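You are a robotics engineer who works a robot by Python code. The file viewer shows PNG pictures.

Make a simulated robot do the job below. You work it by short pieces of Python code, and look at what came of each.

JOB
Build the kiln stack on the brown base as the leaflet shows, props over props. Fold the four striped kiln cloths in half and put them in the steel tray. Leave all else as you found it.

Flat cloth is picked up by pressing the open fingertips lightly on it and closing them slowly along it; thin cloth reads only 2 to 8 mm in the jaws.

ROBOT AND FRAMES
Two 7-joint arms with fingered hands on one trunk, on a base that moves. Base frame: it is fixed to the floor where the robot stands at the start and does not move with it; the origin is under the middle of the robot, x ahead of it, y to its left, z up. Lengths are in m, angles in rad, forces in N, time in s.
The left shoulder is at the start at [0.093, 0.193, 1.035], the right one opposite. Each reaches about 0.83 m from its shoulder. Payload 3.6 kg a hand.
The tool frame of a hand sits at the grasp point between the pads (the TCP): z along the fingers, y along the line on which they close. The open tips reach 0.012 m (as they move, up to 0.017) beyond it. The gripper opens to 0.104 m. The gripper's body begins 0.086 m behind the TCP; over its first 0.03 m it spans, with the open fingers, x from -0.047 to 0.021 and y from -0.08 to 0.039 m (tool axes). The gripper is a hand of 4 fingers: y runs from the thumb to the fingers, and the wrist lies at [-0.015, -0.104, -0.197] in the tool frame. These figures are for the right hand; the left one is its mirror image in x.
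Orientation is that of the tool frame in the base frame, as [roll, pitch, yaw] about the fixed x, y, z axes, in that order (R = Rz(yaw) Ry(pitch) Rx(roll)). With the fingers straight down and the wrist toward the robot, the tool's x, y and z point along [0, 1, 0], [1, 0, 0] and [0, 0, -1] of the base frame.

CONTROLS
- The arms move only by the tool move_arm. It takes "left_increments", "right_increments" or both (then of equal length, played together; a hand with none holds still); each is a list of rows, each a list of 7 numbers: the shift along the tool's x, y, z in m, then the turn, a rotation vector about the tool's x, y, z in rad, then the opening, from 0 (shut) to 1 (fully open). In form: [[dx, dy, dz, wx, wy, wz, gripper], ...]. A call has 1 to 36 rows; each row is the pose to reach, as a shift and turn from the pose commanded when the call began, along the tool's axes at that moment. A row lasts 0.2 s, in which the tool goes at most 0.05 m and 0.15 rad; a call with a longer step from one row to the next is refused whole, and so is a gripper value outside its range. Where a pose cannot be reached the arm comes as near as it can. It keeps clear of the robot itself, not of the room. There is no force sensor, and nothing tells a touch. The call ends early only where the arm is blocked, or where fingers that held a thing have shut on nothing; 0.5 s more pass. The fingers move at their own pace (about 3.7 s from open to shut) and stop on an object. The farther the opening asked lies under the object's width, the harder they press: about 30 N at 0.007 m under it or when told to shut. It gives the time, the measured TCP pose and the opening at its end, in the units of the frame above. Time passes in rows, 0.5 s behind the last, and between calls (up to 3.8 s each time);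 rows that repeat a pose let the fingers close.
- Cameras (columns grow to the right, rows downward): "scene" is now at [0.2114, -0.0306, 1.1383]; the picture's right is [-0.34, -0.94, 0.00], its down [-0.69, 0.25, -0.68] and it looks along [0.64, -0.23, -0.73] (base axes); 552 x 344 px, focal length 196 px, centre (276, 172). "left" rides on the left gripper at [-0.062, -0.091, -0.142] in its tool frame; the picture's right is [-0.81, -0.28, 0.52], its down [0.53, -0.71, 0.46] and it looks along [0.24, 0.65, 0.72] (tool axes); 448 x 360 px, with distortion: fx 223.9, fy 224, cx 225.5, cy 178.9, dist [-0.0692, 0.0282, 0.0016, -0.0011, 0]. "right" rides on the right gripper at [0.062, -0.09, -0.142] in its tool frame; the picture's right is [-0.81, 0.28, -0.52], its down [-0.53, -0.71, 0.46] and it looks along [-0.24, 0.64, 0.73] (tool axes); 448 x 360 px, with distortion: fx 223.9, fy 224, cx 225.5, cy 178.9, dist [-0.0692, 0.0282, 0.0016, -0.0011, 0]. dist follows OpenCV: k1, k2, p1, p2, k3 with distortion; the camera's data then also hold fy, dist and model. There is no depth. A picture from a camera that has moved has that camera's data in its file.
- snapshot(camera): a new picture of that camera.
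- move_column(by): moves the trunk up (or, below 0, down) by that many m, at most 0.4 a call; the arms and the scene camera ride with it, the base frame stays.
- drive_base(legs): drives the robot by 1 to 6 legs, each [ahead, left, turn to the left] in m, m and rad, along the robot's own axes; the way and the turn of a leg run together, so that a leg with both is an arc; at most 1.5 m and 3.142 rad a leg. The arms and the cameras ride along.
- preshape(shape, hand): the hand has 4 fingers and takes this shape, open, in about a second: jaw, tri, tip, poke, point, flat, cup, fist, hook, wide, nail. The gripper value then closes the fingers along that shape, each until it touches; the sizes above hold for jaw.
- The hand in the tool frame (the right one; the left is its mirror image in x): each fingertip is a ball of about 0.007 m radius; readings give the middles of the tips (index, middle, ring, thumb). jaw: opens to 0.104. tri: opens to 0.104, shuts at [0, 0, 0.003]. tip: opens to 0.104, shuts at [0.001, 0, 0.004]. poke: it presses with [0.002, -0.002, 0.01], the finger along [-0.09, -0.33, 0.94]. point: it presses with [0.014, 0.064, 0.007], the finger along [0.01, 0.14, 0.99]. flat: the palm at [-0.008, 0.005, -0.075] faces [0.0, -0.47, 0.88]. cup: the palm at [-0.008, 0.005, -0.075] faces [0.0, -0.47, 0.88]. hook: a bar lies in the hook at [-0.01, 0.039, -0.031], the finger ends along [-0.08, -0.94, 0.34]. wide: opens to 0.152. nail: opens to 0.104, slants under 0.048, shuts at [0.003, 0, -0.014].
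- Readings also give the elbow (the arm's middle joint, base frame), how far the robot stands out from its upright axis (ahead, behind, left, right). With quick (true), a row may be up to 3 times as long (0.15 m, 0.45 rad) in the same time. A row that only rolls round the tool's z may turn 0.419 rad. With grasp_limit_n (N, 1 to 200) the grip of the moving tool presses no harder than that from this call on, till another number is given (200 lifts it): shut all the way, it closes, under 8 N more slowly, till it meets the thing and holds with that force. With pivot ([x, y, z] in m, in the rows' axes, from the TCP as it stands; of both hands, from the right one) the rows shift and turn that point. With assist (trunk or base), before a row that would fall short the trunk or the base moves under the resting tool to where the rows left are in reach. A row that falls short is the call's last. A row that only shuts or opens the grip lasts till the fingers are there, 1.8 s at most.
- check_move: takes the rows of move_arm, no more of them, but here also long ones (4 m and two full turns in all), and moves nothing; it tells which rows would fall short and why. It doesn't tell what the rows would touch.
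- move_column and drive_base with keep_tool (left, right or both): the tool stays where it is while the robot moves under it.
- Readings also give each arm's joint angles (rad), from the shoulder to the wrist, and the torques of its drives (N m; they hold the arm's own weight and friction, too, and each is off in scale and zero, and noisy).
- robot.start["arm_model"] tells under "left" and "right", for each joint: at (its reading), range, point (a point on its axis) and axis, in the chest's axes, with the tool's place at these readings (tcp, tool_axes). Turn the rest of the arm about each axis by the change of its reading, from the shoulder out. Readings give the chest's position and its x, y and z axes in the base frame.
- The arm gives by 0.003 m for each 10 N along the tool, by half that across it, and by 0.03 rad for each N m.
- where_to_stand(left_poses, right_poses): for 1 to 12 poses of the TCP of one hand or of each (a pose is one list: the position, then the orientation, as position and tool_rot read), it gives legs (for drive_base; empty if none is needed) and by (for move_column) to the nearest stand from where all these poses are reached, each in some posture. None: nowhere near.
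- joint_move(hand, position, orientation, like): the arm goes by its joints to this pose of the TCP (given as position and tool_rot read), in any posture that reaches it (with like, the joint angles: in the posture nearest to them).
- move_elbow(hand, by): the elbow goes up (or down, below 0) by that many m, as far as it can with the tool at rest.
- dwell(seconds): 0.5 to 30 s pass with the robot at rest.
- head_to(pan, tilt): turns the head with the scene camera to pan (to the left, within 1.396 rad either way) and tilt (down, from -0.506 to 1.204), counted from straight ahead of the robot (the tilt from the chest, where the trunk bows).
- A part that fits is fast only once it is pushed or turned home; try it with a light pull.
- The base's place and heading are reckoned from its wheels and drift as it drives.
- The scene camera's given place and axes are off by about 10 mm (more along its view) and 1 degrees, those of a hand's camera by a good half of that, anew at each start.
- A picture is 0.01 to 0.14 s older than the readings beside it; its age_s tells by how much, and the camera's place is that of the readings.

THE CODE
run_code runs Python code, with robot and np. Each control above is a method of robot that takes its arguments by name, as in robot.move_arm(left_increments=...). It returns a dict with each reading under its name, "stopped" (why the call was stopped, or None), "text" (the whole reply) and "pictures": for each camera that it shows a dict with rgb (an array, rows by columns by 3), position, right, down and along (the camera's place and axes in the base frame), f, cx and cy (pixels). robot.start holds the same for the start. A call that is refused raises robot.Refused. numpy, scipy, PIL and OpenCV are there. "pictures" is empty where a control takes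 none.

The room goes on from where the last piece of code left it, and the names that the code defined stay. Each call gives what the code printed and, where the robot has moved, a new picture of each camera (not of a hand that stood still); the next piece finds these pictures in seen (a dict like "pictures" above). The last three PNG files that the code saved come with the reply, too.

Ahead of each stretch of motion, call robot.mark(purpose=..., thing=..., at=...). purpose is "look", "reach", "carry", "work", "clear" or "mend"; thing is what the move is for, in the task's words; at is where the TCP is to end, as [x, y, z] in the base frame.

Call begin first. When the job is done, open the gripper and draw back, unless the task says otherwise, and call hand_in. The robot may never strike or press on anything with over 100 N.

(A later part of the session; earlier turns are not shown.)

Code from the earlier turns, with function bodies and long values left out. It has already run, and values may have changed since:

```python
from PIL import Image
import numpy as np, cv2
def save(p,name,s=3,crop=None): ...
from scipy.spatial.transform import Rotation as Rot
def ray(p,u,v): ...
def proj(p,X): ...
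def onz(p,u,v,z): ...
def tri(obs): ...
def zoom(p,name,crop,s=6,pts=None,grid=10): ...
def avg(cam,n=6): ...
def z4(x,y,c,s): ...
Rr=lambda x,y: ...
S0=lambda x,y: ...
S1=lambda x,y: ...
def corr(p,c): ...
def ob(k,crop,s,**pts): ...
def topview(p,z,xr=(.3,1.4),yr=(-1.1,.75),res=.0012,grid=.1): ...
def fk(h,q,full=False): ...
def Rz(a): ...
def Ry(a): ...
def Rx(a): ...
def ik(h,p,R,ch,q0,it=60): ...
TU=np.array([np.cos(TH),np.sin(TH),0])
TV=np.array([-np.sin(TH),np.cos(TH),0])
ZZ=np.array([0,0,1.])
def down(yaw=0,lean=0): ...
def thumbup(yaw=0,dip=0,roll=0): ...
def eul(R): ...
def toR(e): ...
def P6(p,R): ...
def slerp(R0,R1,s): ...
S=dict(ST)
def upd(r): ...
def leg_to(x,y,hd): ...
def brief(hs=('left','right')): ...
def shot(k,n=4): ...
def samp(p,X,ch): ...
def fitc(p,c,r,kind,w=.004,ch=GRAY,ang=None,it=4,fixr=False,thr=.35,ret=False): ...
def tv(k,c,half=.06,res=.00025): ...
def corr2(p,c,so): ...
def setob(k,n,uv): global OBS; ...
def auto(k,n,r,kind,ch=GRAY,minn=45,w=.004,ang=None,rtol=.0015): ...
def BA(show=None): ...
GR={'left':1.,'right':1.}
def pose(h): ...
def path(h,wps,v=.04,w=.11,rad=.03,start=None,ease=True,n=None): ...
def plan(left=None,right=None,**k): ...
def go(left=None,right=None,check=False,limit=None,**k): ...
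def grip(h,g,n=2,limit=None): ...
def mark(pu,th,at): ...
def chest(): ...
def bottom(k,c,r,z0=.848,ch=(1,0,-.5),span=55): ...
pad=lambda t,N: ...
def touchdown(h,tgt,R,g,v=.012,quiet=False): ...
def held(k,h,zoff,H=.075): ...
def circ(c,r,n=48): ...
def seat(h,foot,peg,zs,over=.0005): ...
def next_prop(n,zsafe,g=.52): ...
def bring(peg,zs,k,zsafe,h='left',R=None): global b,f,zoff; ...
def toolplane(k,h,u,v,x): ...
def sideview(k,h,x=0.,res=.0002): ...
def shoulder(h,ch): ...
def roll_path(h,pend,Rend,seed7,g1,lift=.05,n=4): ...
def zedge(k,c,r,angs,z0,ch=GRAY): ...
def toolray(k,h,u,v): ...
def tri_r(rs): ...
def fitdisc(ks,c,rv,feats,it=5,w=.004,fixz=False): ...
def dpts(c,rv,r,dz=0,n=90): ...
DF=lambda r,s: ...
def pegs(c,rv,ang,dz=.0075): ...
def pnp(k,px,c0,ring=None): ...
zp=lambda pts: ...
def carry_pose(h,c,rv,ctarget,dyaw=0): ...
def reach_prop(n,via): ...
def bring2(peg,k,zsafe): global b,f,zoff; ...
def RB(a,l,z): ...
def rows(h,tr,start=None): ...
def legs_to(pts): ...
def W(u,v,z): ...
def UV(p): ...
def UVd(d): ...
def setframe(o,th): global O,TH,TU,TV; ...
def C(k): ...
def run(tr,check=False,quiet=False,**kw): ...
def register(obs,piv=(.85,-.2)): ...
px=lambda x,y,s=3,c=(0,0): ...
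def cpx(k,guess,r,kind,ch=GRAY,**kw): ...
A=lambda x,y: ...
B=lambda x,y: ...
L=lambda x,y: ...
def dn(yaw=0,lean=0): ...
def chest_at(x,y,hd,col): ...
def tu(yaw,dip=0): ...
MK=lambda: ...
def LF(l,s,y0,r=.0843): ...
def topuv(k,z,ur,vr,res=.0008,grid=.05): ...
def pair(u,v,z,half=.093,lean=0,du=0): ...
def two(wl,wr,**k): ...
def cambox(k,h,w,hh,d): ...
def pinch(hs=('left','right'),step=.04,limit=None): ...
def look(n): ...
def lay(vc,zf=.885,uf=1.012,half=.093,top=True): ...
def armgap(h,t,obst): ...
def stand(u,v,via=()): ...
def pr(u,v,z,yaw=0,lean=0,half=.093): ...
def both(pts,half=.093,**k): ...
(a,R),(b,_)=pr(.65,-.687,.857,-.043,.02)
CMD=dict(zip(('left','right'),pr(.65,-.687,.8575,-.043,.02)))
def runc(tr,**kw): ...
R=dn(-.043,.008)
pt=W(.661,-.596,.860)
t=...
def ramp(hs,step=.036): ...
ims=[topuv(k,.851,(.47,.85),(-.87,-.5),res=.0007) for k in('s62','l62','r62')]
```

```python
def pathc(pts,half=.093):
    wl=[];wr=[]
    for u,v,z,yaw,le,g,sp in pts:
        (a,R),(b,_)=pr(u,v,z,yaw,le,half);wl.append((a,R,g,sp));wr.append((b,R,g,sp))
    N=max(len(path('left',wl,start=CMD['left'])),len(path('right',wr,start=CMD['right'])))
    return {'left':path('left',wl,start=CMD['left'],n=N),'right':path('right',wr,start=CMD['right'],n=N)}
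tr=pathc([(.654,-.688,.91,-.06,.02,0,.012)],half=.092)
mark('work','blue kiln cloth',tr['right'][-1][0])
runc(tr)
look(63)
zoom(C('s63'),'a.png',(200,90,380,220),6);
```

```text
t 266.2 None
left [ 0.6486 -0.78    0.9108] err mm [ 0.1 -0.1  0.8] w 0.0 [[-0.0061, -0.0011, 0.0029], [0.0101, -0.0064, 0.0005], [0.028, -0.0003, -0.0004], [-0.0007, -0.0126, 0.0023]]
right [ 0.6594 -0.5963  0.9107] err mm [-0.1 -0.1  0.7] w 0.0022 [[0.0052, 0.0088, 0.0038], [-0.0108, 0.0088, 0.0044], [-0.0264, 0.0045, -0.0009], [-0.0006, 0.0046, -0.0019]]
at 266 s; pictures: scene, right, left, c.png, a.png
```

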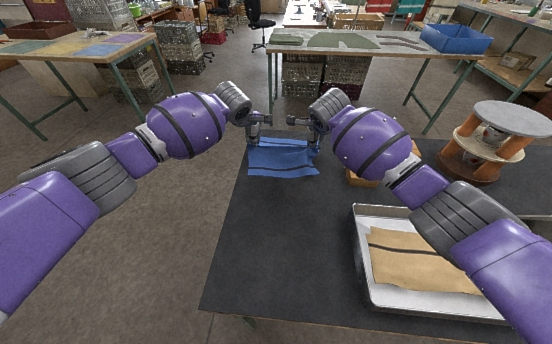

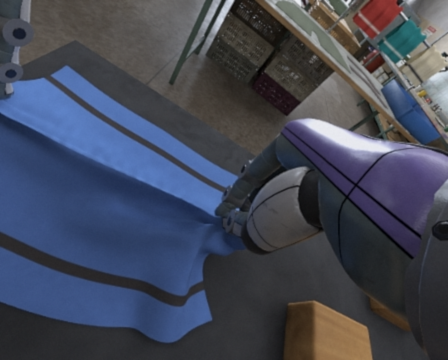

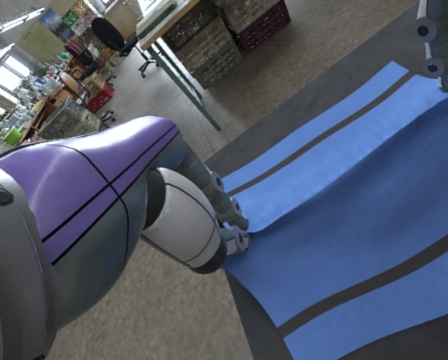

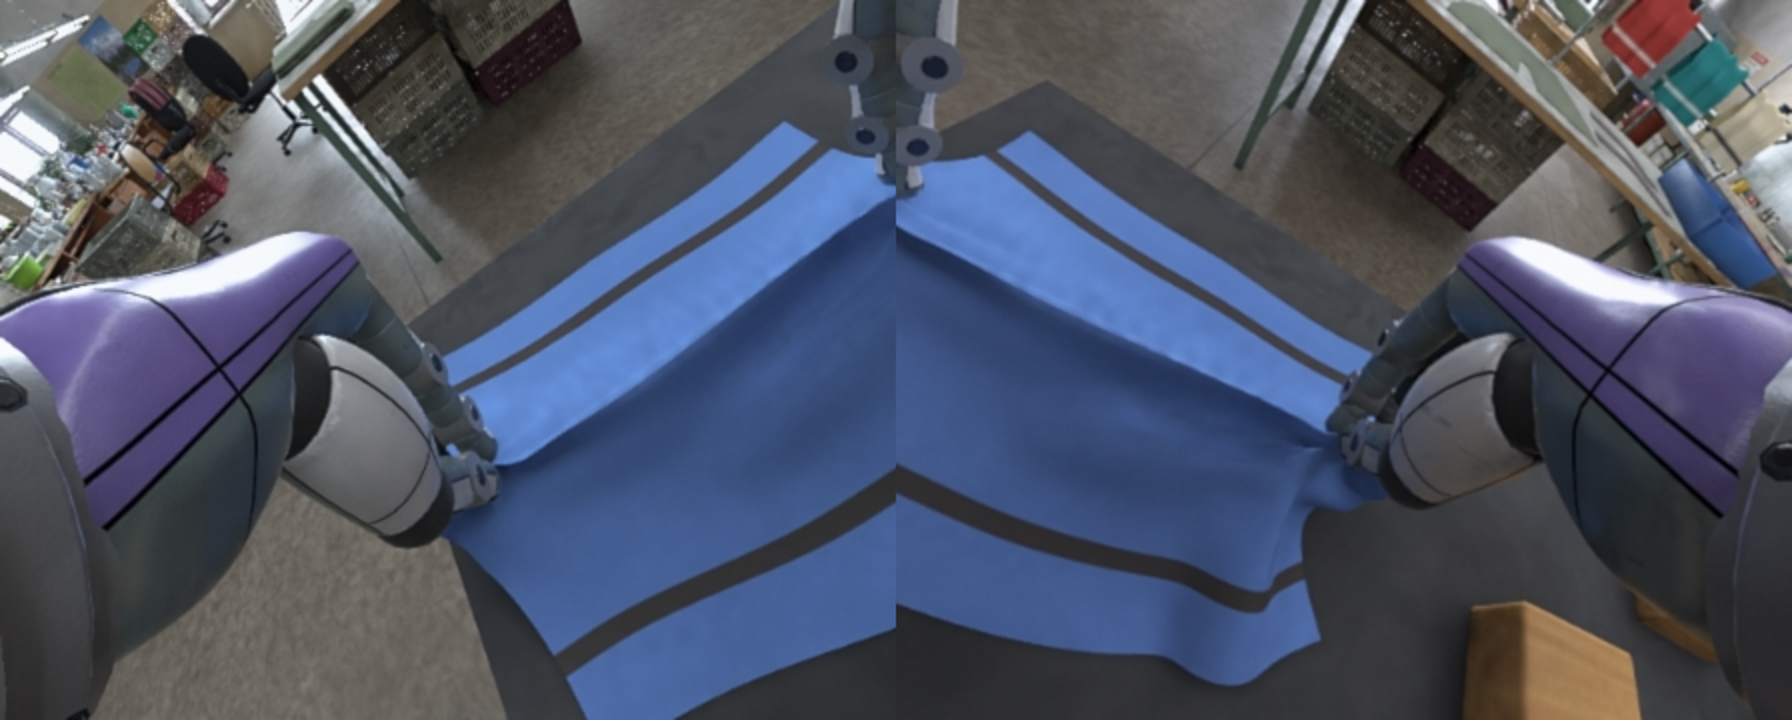

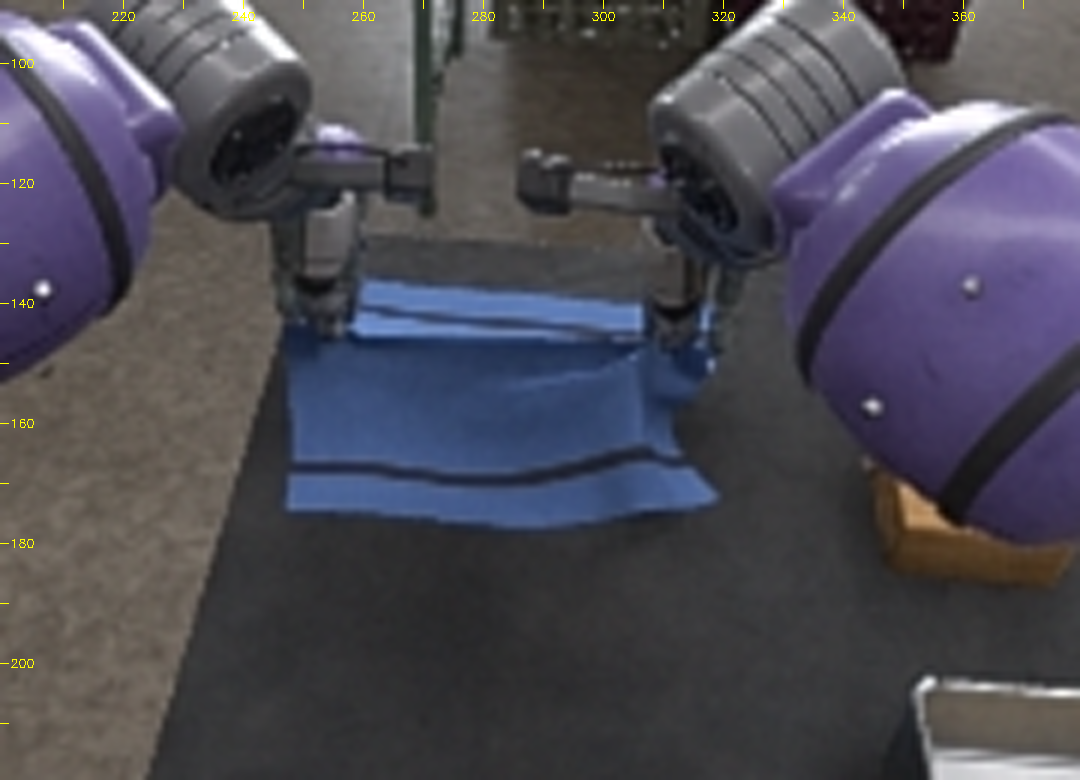

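```python
tr=pathc([(.665,-.688,1.0,-.05,.12,0,.022),(.71,-.675,1.06,-.03,.3,0,.025)],half=.093)
if run(tr,check=True):
    mark('work','blue kiln cloth',tr['right'][-1][0])
    runc(tr)
    mark('carry','blue kiln cloth',W(1.015,-.247,.888))
    stand(1.445,-.54)
    brief()
    look(64)
    zoom(C('s64'),'a.png',(180,70,480,270),4);
```

```text
every row is in reach
t 268.6 None
left [ 0.7073 -0.7682  1.06  ] err mm [ 0.1 -0.3 -0. ] w 0.0041 [[-0.0071, 0.0033, 0.0048], [0.012, 0.0017, 0.004], [0.0276, 0.0031, 0.0003], [0.0009, -0.0122, 0.0]]
right [ 0.7135 -0.5819  1.0601] err mm [0.7 0.1 0.1] w 0.0022 [[0.0052, 0.0088, 0.0038], [-0.0108, 0.0088, 0.0044], [-0.0264, 0.0045, -0.0009], [-0.0012, 0.0023, -0.0007]]
base UV [ 1.428 -0.553  0.   ] hd 0.0027 stopped in leg 1: the held thing left the tool; the commanded pose is now the measured one
t 271.4 stopped stopped in leg 1: the held thing left the tool; the commanded pose is now the measured one base [1.3055, -0.8119, 2.954] chest [1.2699, -0.8052, 1.235]
left UV [ 0.8069 -0.6676  1.0601] rot [2.841, -0.002, -1.787] w 0.0 q [1.562, 0.648, -1.072, 1.827, 0.52, -1.353, 0.991] elbow [ 1.13 -0.91  1.14]
right UV [ 0.8117 -0.4817  1.0605] rot [2.84, -0.002, -1.792] w 0.0022 q [1.424, 0.428, -0.892, 1.806, 0.316, -1.541, 0.925] elbow [ 1.11 -0.25  1.09]
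at 273 s; pictures: scene, right, left, c.png, a.png
```

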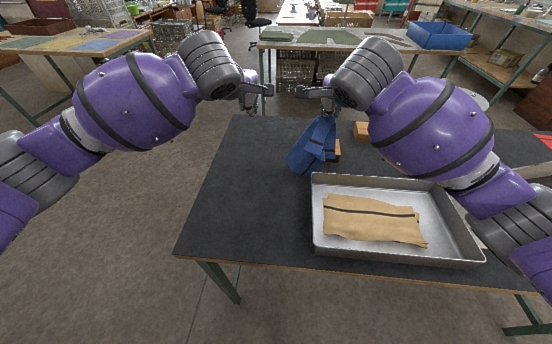

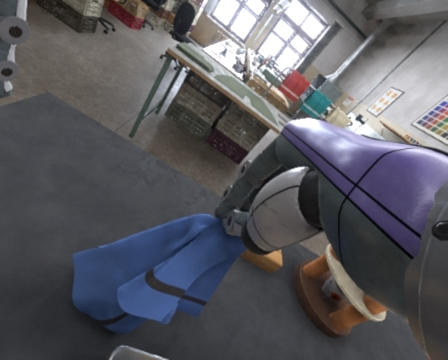

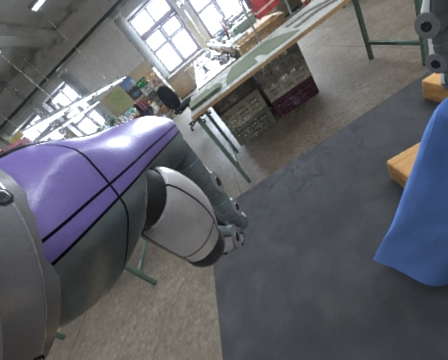

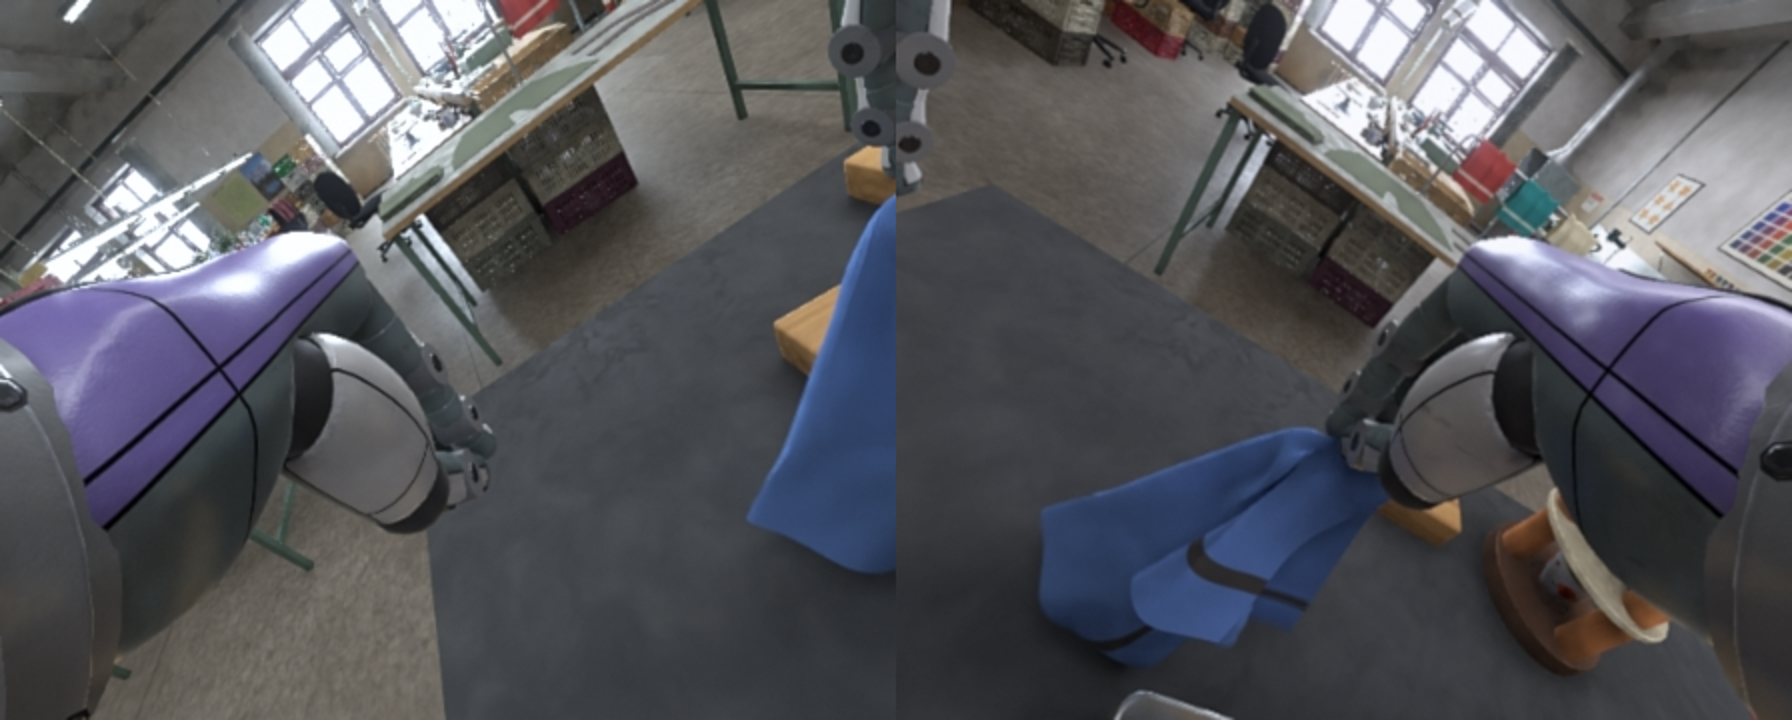

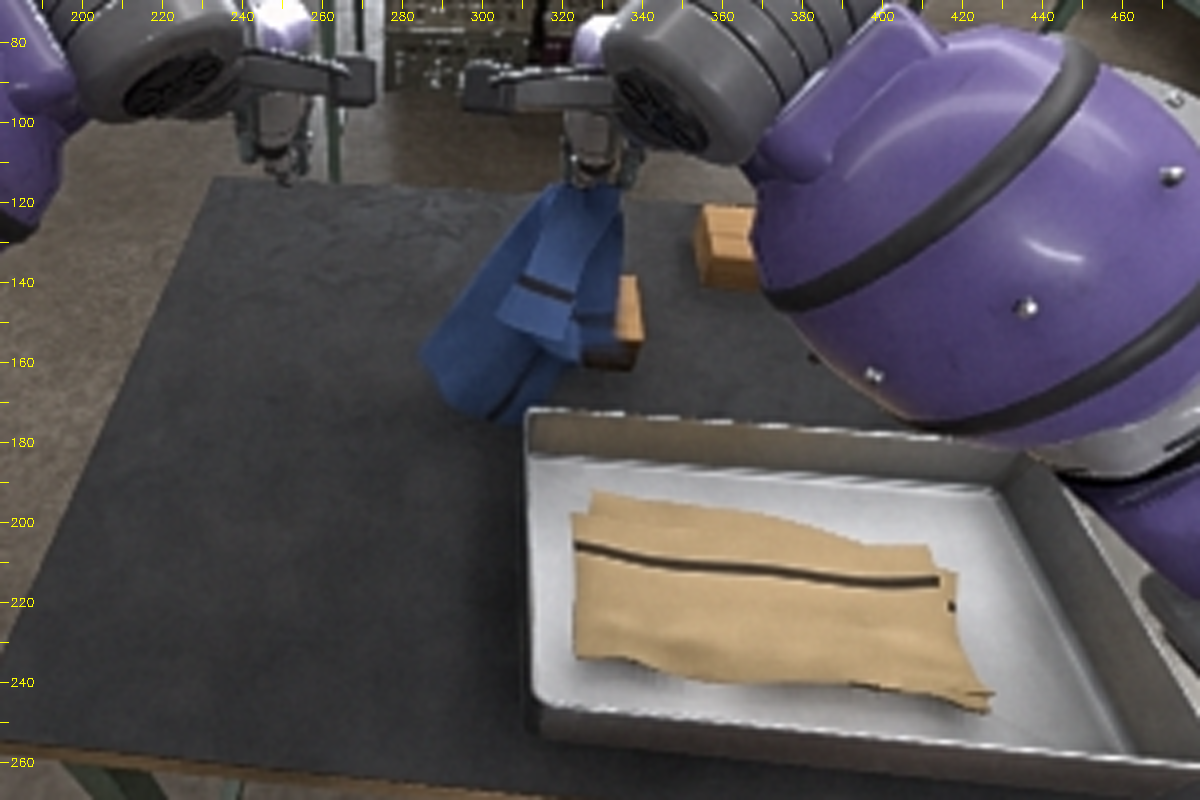

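```python
look(65)
zoom(C('s65'),'a.png',(270,105,360,185),12,grid=5)
zoom(C('r65'),'b.png',(55,190,275,345),6)
zoom(C('l65'),'c.png',(350,70,448,310),4);
A,e=tri([(C('l65'),374,259.5),(C('r65'),73,254.5),(C('s65'),284,158.3)]);print(UV(A),e,np.linalg.norm(A-pose('right')[0]))
```

```text
[ 0.7893 -0.5806  0.8796] [array([-0.4,  0.4]), array([-0.1,  0. ]), array([ 0.2, -0.1])] 0.20738419104968384
at 273 s; pictures: a.png, b.png, c.png
```

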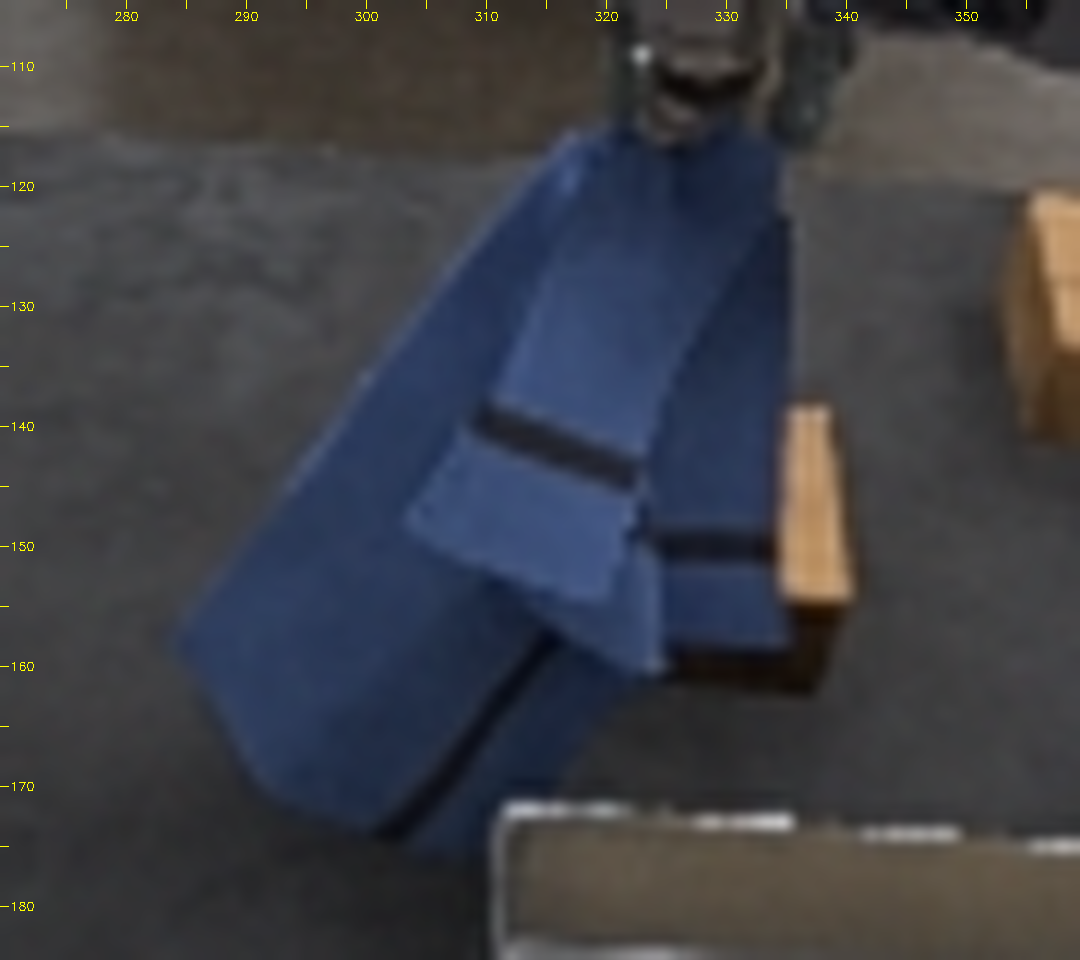

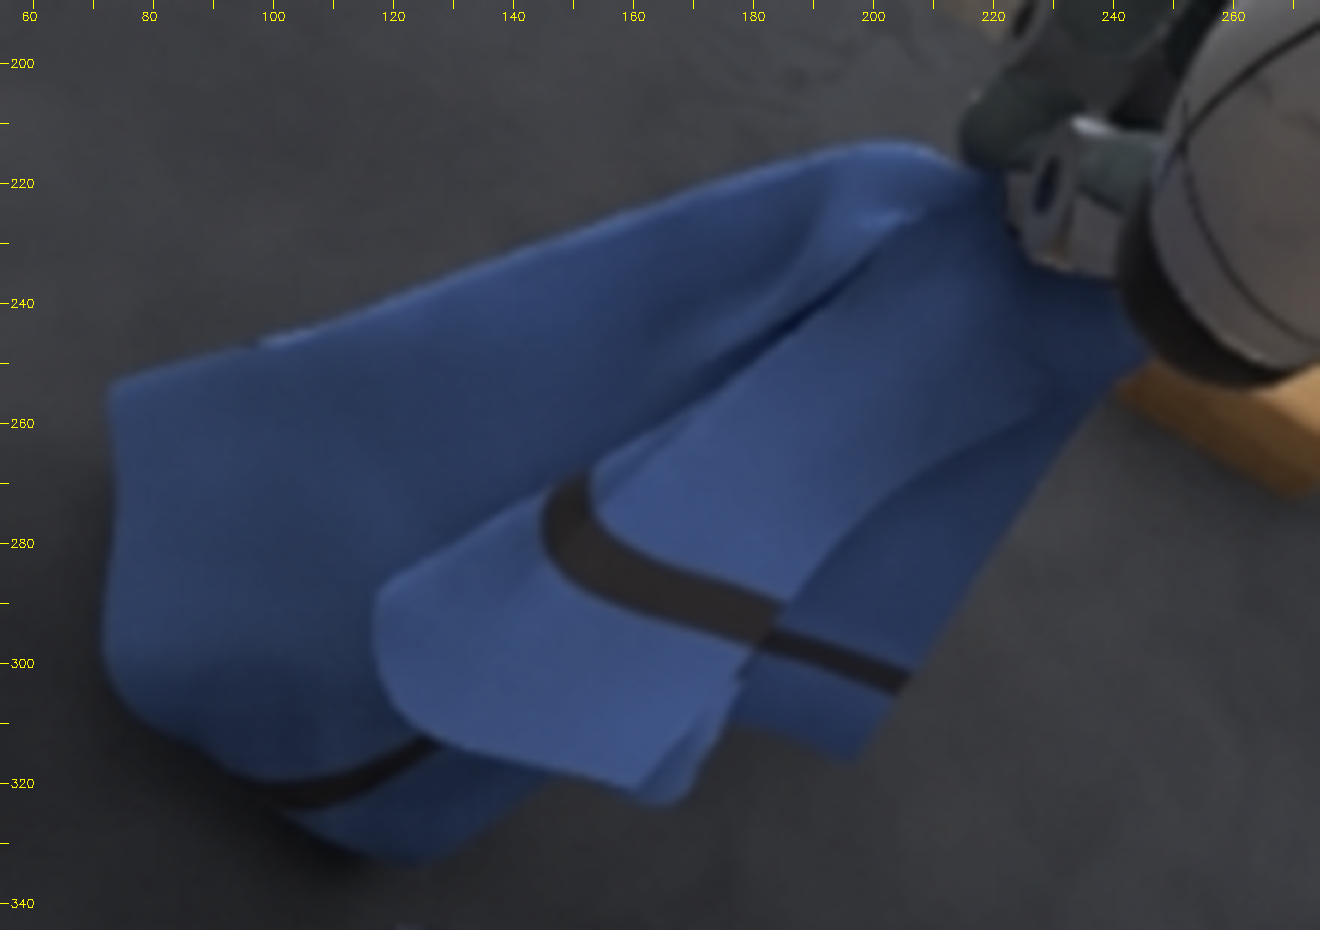

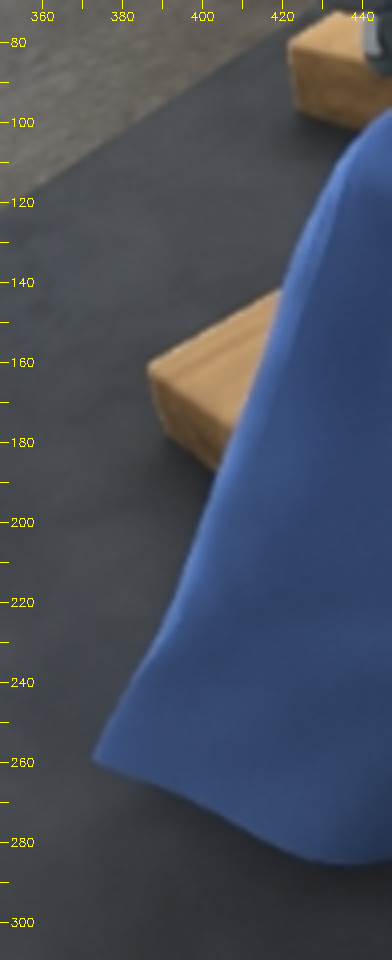

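```python
def plane(p,a,b):
    o,d1=ray(p,*a);o,d2=ray(p,*b);n=np.cross(d1,d2);return n/np.linalg.norm(n)
ns=[plane(C('r65'),(73,254),(125,236)),plane(C('l65'),(373,259),(405,187)),plane(C('s65'),(284,157.8),(301,135))]
d=np.linalg.svd(np.array(ns))[2][-1];d*=np.sign(d[2]);print('crease dir',UVd(d),np.array(ns)@d)
B,e=tri([(C('l65'),428,284),(C('r65'),72,299),(C('s65'),291,169)]);print('bend',UV(B),e)
B2,e=tri([(C('r65'),98,320),(C('s65'),302,174)]);print('stripe',UV(B2),e)
B3,e=tri([(C('r65'),196,316),(C('s65'),335,158.5)]);print('far right corner',UV(B3),e)
B4,e=tri([(C('r65'),160,320.5),(C('s65'),320,154.3)]);print('near right corner',UV(B4),e)
w=B-A;w-=d*(w@d);print('near half goes',UVd(w/np.linalg.norm(w)))
```

```text
crease dir [0.1085 0.3916 0.9137] [ 0.0047 -0.0022 -0.0026]
bend [ 0.8318 -0.5547  0.8763] [array([-1.3, -0.1]), array([-1.1,  0.5]), array([ 0.5, -0.1])]
stripe [ 0.8354 -0.5191  0.8601] [array([-0.9, -0.3]), array([0.3, 0. ])]
far right corner [ 0.8203 -0.4285  0.9229] [array([-0.6,  0.1]), array([ 0.2, -0.1])]
near right corner [ 0.8556 -0.4824  0.9671] [array([-0.2, -0. ]), array([ 0.1, -0. ])]
near half goes [ 0.8511  0.4384 -0.2889]
at 273 s; pictures: none, as the robot has not moved
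```

```python
def rolled(rho,lean=0,yaw=0):
    R=dn(yaw,lean);return Rot.from_rotvec(TU*rho).as_matrix()@R
Rg=rolled(1.05)
print(UVd(Rg[:,2]),UVd(Rg[:,1]),UVd(Rg[:,0]))
pg=A+.032*d+.017*Rg[:,2]+.008*TU;print(UV(pg))
CMD={h:pose(h) for h in('left','right')}
t=path('left',[(W(.803,-.65,.985),rolled(.65,.1),.55),(pg-.05*Rg[:,2],Rg,.66),(pg,Rg,.66,.015)])
if run({'left':t},check=True):
    mark('mend','blue kiln cloth',pg)
    runc({'left':t});brief()
    look(66)
    zoom(C('s66'),'a.png',(200,90,380,220),6);
```

```text
[ 0.      0.8674 -0.4976] [-1.  0.  0.] [-0.     -0.4976 -0.8674]
[ 0.8008 -0.5533  0.9004]
every row is in reach
t 276.8 None
left [ 0.8012 -0.5529  0.9003] err mm [ 0.4  0.4 -0.1] w 0.0688 [[-0.0059, 0.0399, 0.0041], [0.0113, 0.0414, 0.0042], [0.028, 0.0422, -0.0003], [0.0, -0.0423, 0.0034]]
t 276.8 stopped None base [1.3055, -0.8119, 2.954] chest [1.2698, -0.8052, 1.2348]
left UV [ 0.8012 -0.5529  0.9003] rot [-3.142, 1.049, -1.765] w 0.0688 q [1.117, 0.426, -0.846, 1.208, 1.496, -0.492, 0.44] elbow [ 1.16 -0.86  1.02]
right UV [ 0.8117 -0.4818  1.0605] rot [2.84, -0.002, -1.792] w 0.0022 q [1.424, 0.428, -0.892, 1.806, 0.318, -1.541, 0.925] elbow [ 1.11 -0.25  1.09]
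at 277 s; pictures: scene, left, c.png, a.png
```

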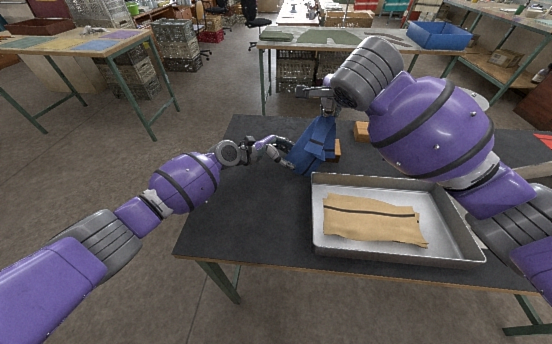

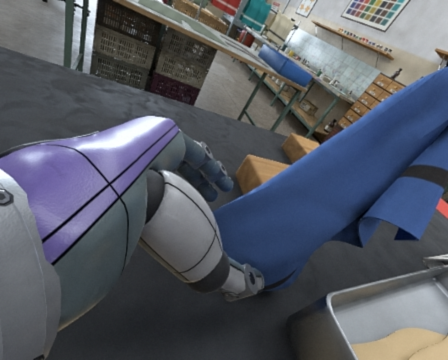

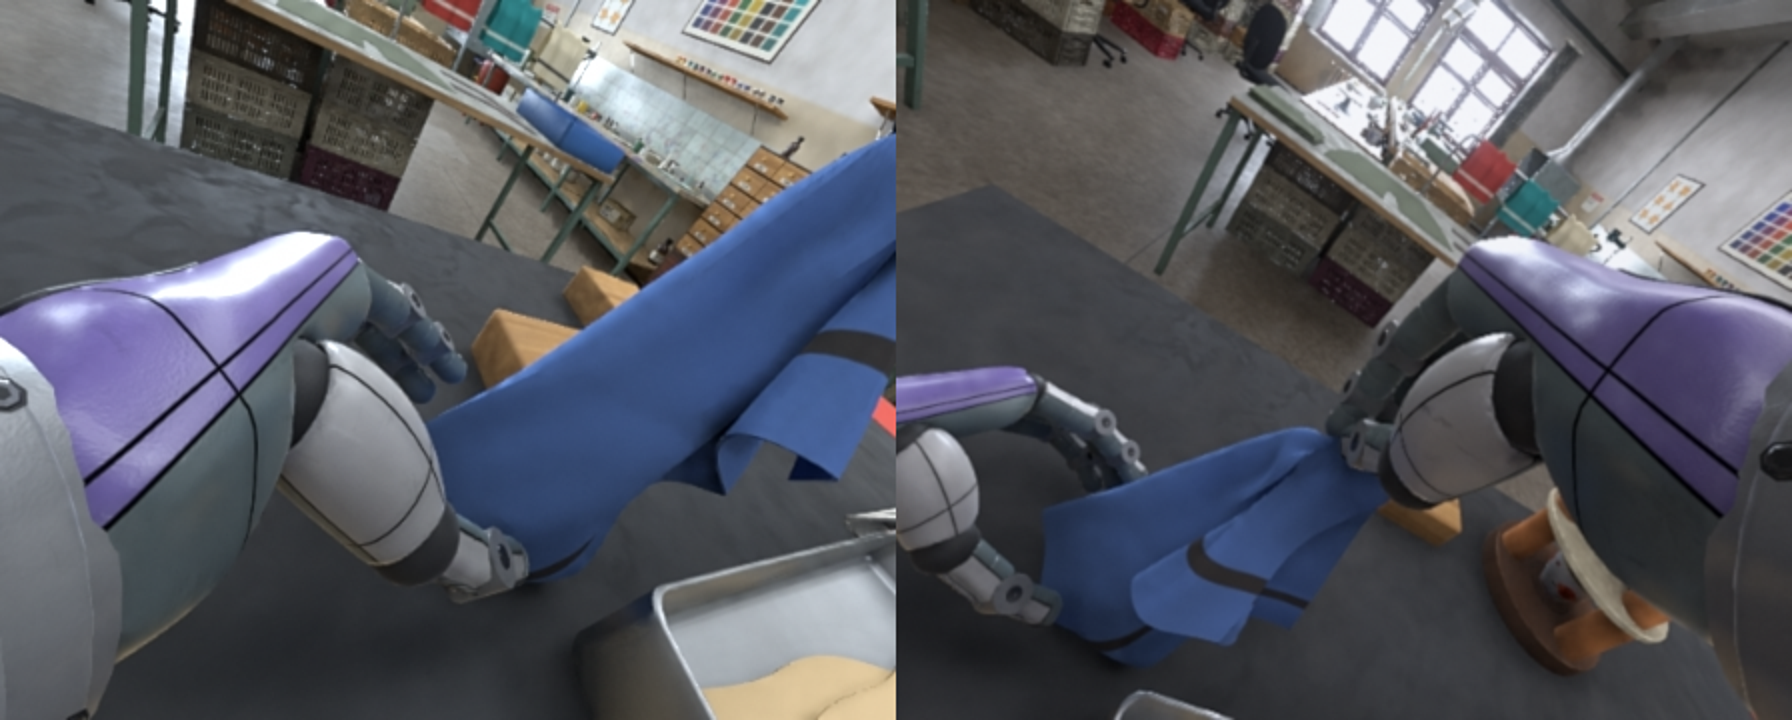

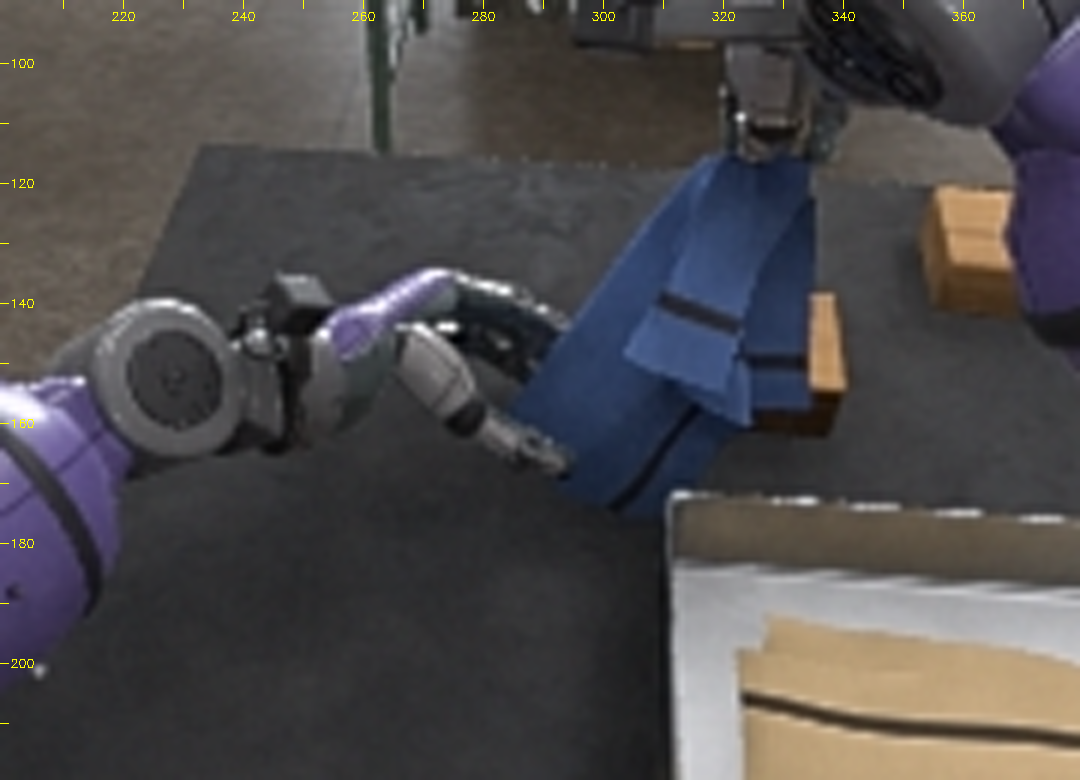

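```python
ramp(['left'],step=.05)
look(67)
zoom(C('s67'),'a.png',(200,90,380,220),6);
```

```text
t 280.7 None
left [ 0.8012 -0.553   0.9005] err mm [0.4 0.3 0.1] w 0.007 [[-0.0088, 0.01, 0.0036], [0.0117, 0.0086, 0.0006], [0.0278, 0.0076, 0.0], [-0.0002, -0.0003, -0.0019]]
at 282 s; pictures: scene, left, c.png, a.png
```

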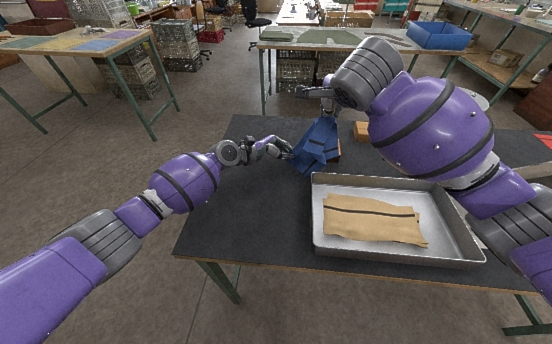

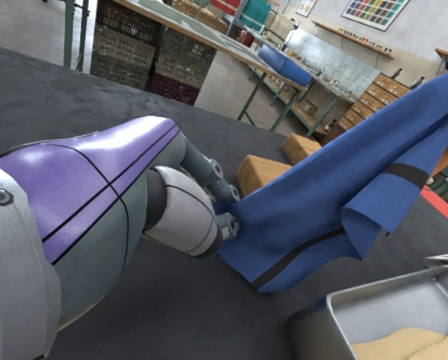

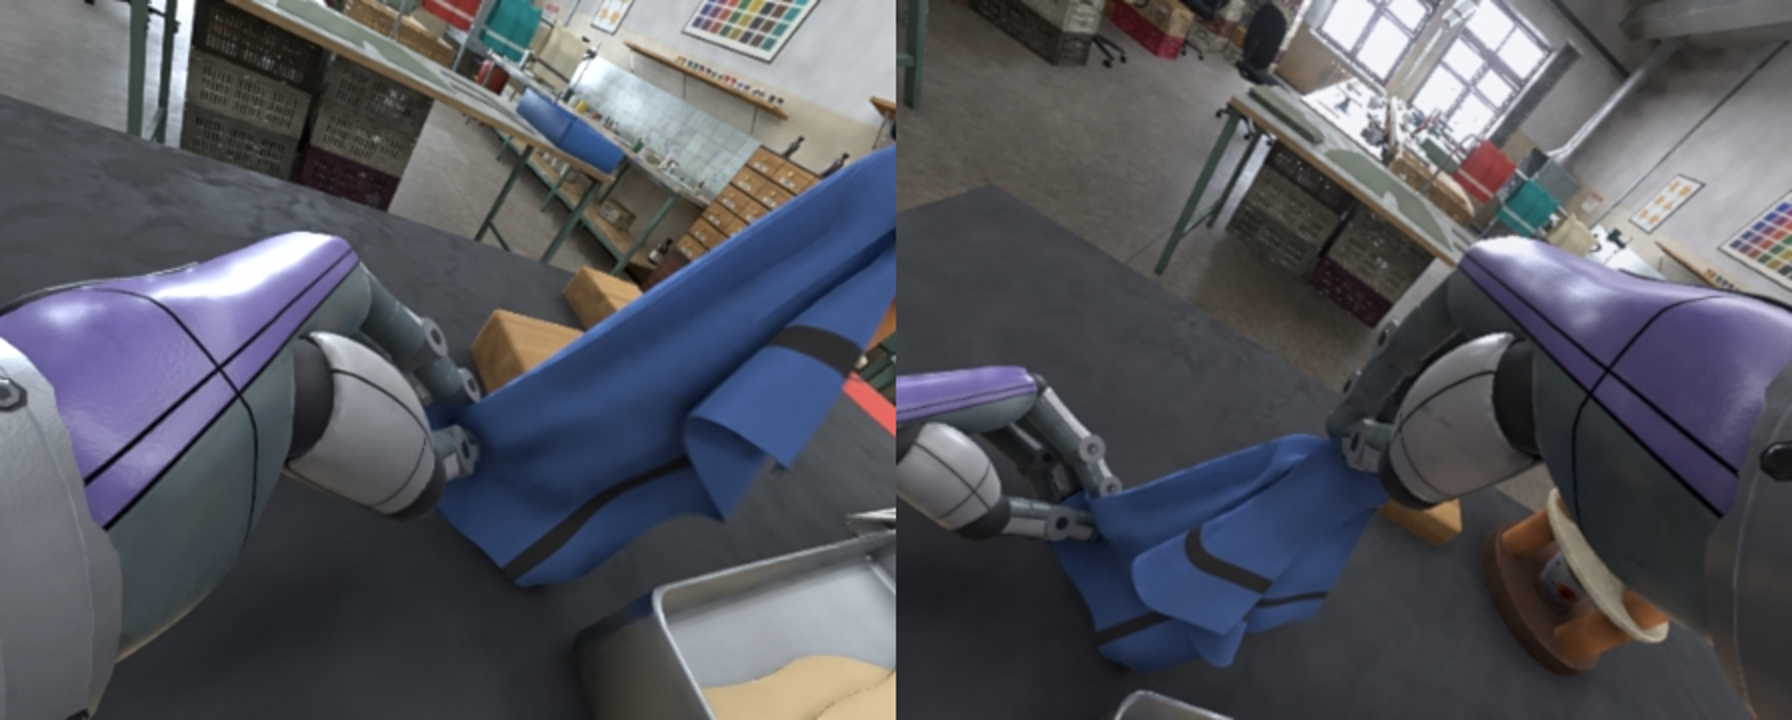

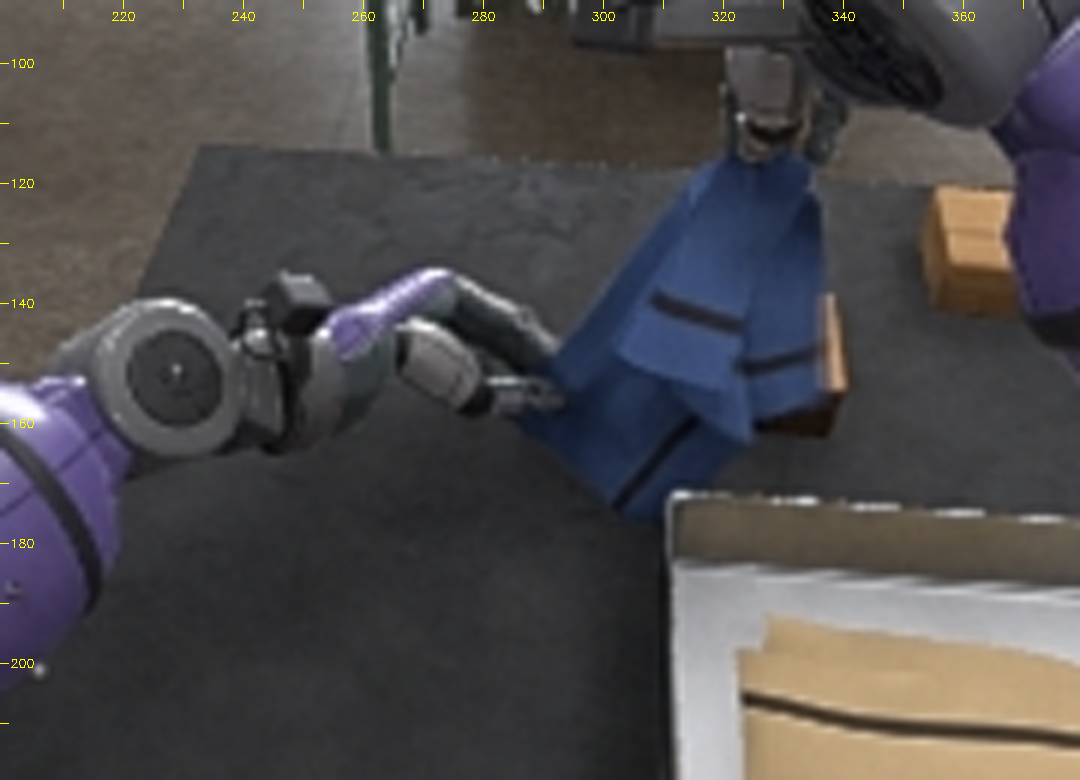

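```python
pRr=CMD['right'][0];dv=UVd(CMD['left'][0]-pRr);a0=np.arctan2(-dv[2],-dv[1]);r0=np.hypot(dv[1],dv[2]);print(a0,r0)
wl=[]
for s in np.linspace(0,1,6)[1:]:
    a=a0*(1-s);rr=r0-.003*np.sin(np.pi*s)+.004*s
    wl.append((pRr+TU*(dv[0]*(1-s)-.004*s)-TV*rr*np.cos(a)-ZZ*rr*np.sin(a),rolled(1.05*(1-s),.3*s,-.02*s),0,.022))
t=path('left',wl,start=CMD['left'])
if run({'left':t},check=True):
    mark('mend','blue kiln cloth',t[-1][0])
    runc({'left':t});brief()
    look(68)
    zoom(C('s68'),'a.png',(200,70,380,200),6);
```

```text
1.1504647395527974 0.17541345700071997
every row is in reach
t 285.0 None
left [ 0.8077 -0.6608  1.0603] err mm [ 0.   0.3 -0.2] w 0.0015 [[-0.0059, 0.0096, 0.0044], [0.0135, 0.0089, 0.003], [0.028, 0.0033, -0.0004], [0.0021, 0.0019, -0.001]]
t 285.0 stopped None base [1.3055, -0.8119, 2.954] chest [1.2697, -0.8051, 1.2347]
left UV [ 0.8077 -0.6608  1.0603] rot [2.843, 0.0, -1.782] w 0.0015 q [1.553, 0.623, -1.058, 1.826, 0.504, -1.375, 0.993] elbow [ 1.12 -0.91  1.13]
right UV [ 0.8117 -0.4822  1.0606] rot [2.84, -0.003, -1.791] w 0.0022 q [1.424, 0.428, -0.892, 1.806, 0.318, -1.543, 0.927] elbow [ 1.11 -0.25  1.09]
at 286 s; pictures: scene, left, c.png, a.png
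```

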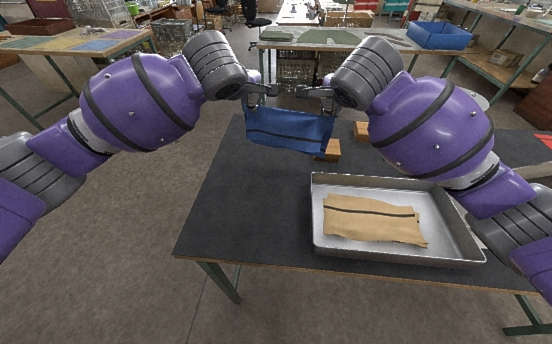

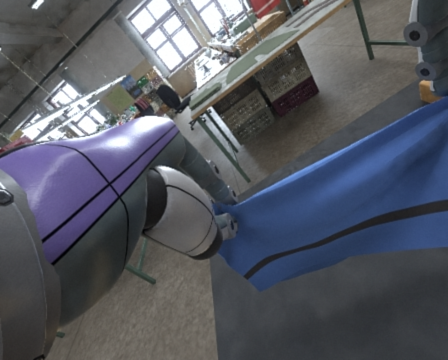

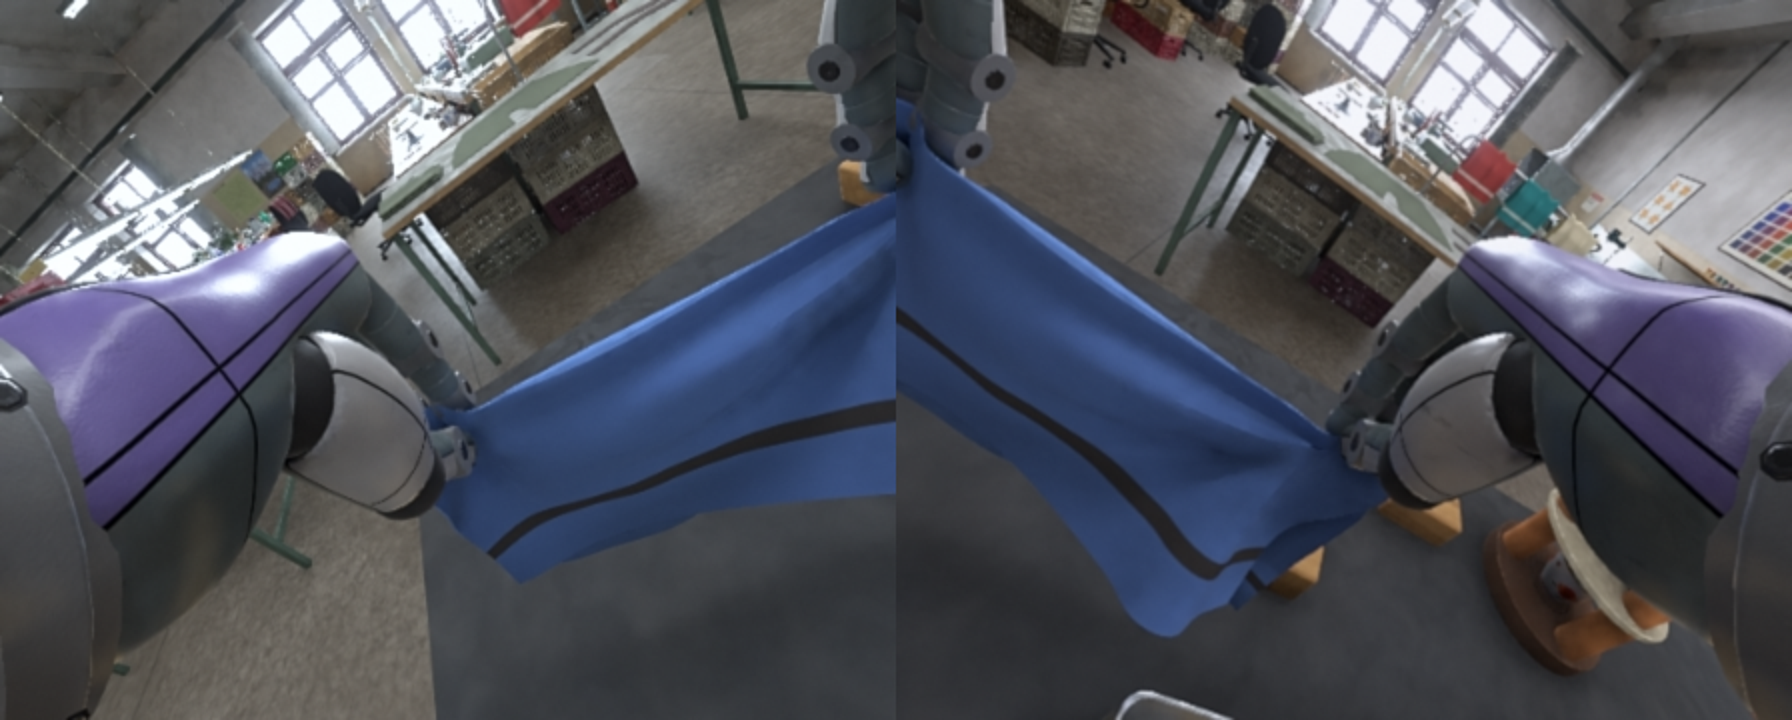

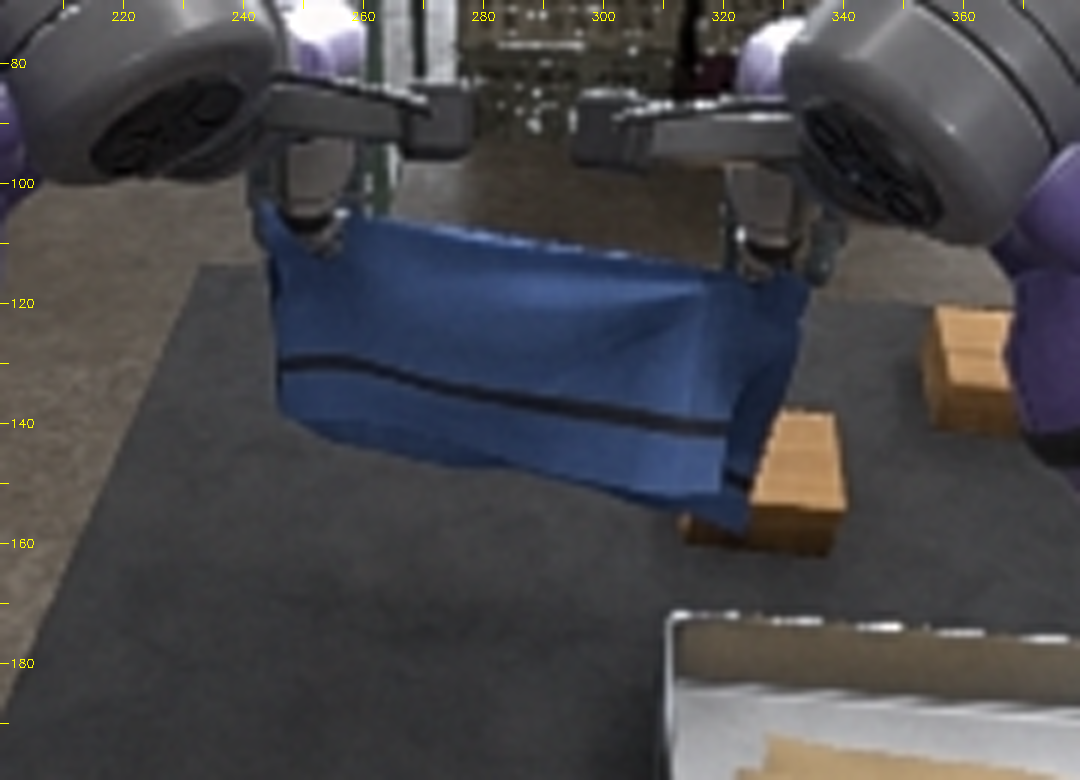

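```python
zoom(C('r68'),'b.png',(90,200,260,330),7)
X,e=tri([(C('r68'),136,317.5),(C('s68'),317,151.5)]);print(UV(X),e)
z=X[2]
im=topuv('r68',z,(.74,.92),(-.6,-.38),res=.0003,grid=.02);Image.fromarray(im).save('a.png')
```

```text
[ 0.865  -0.4999  0.9828] [array([8.3, 2.1]), array([-2.5,  0.3])]
at 286 s; pictures: b.png, a.png
```

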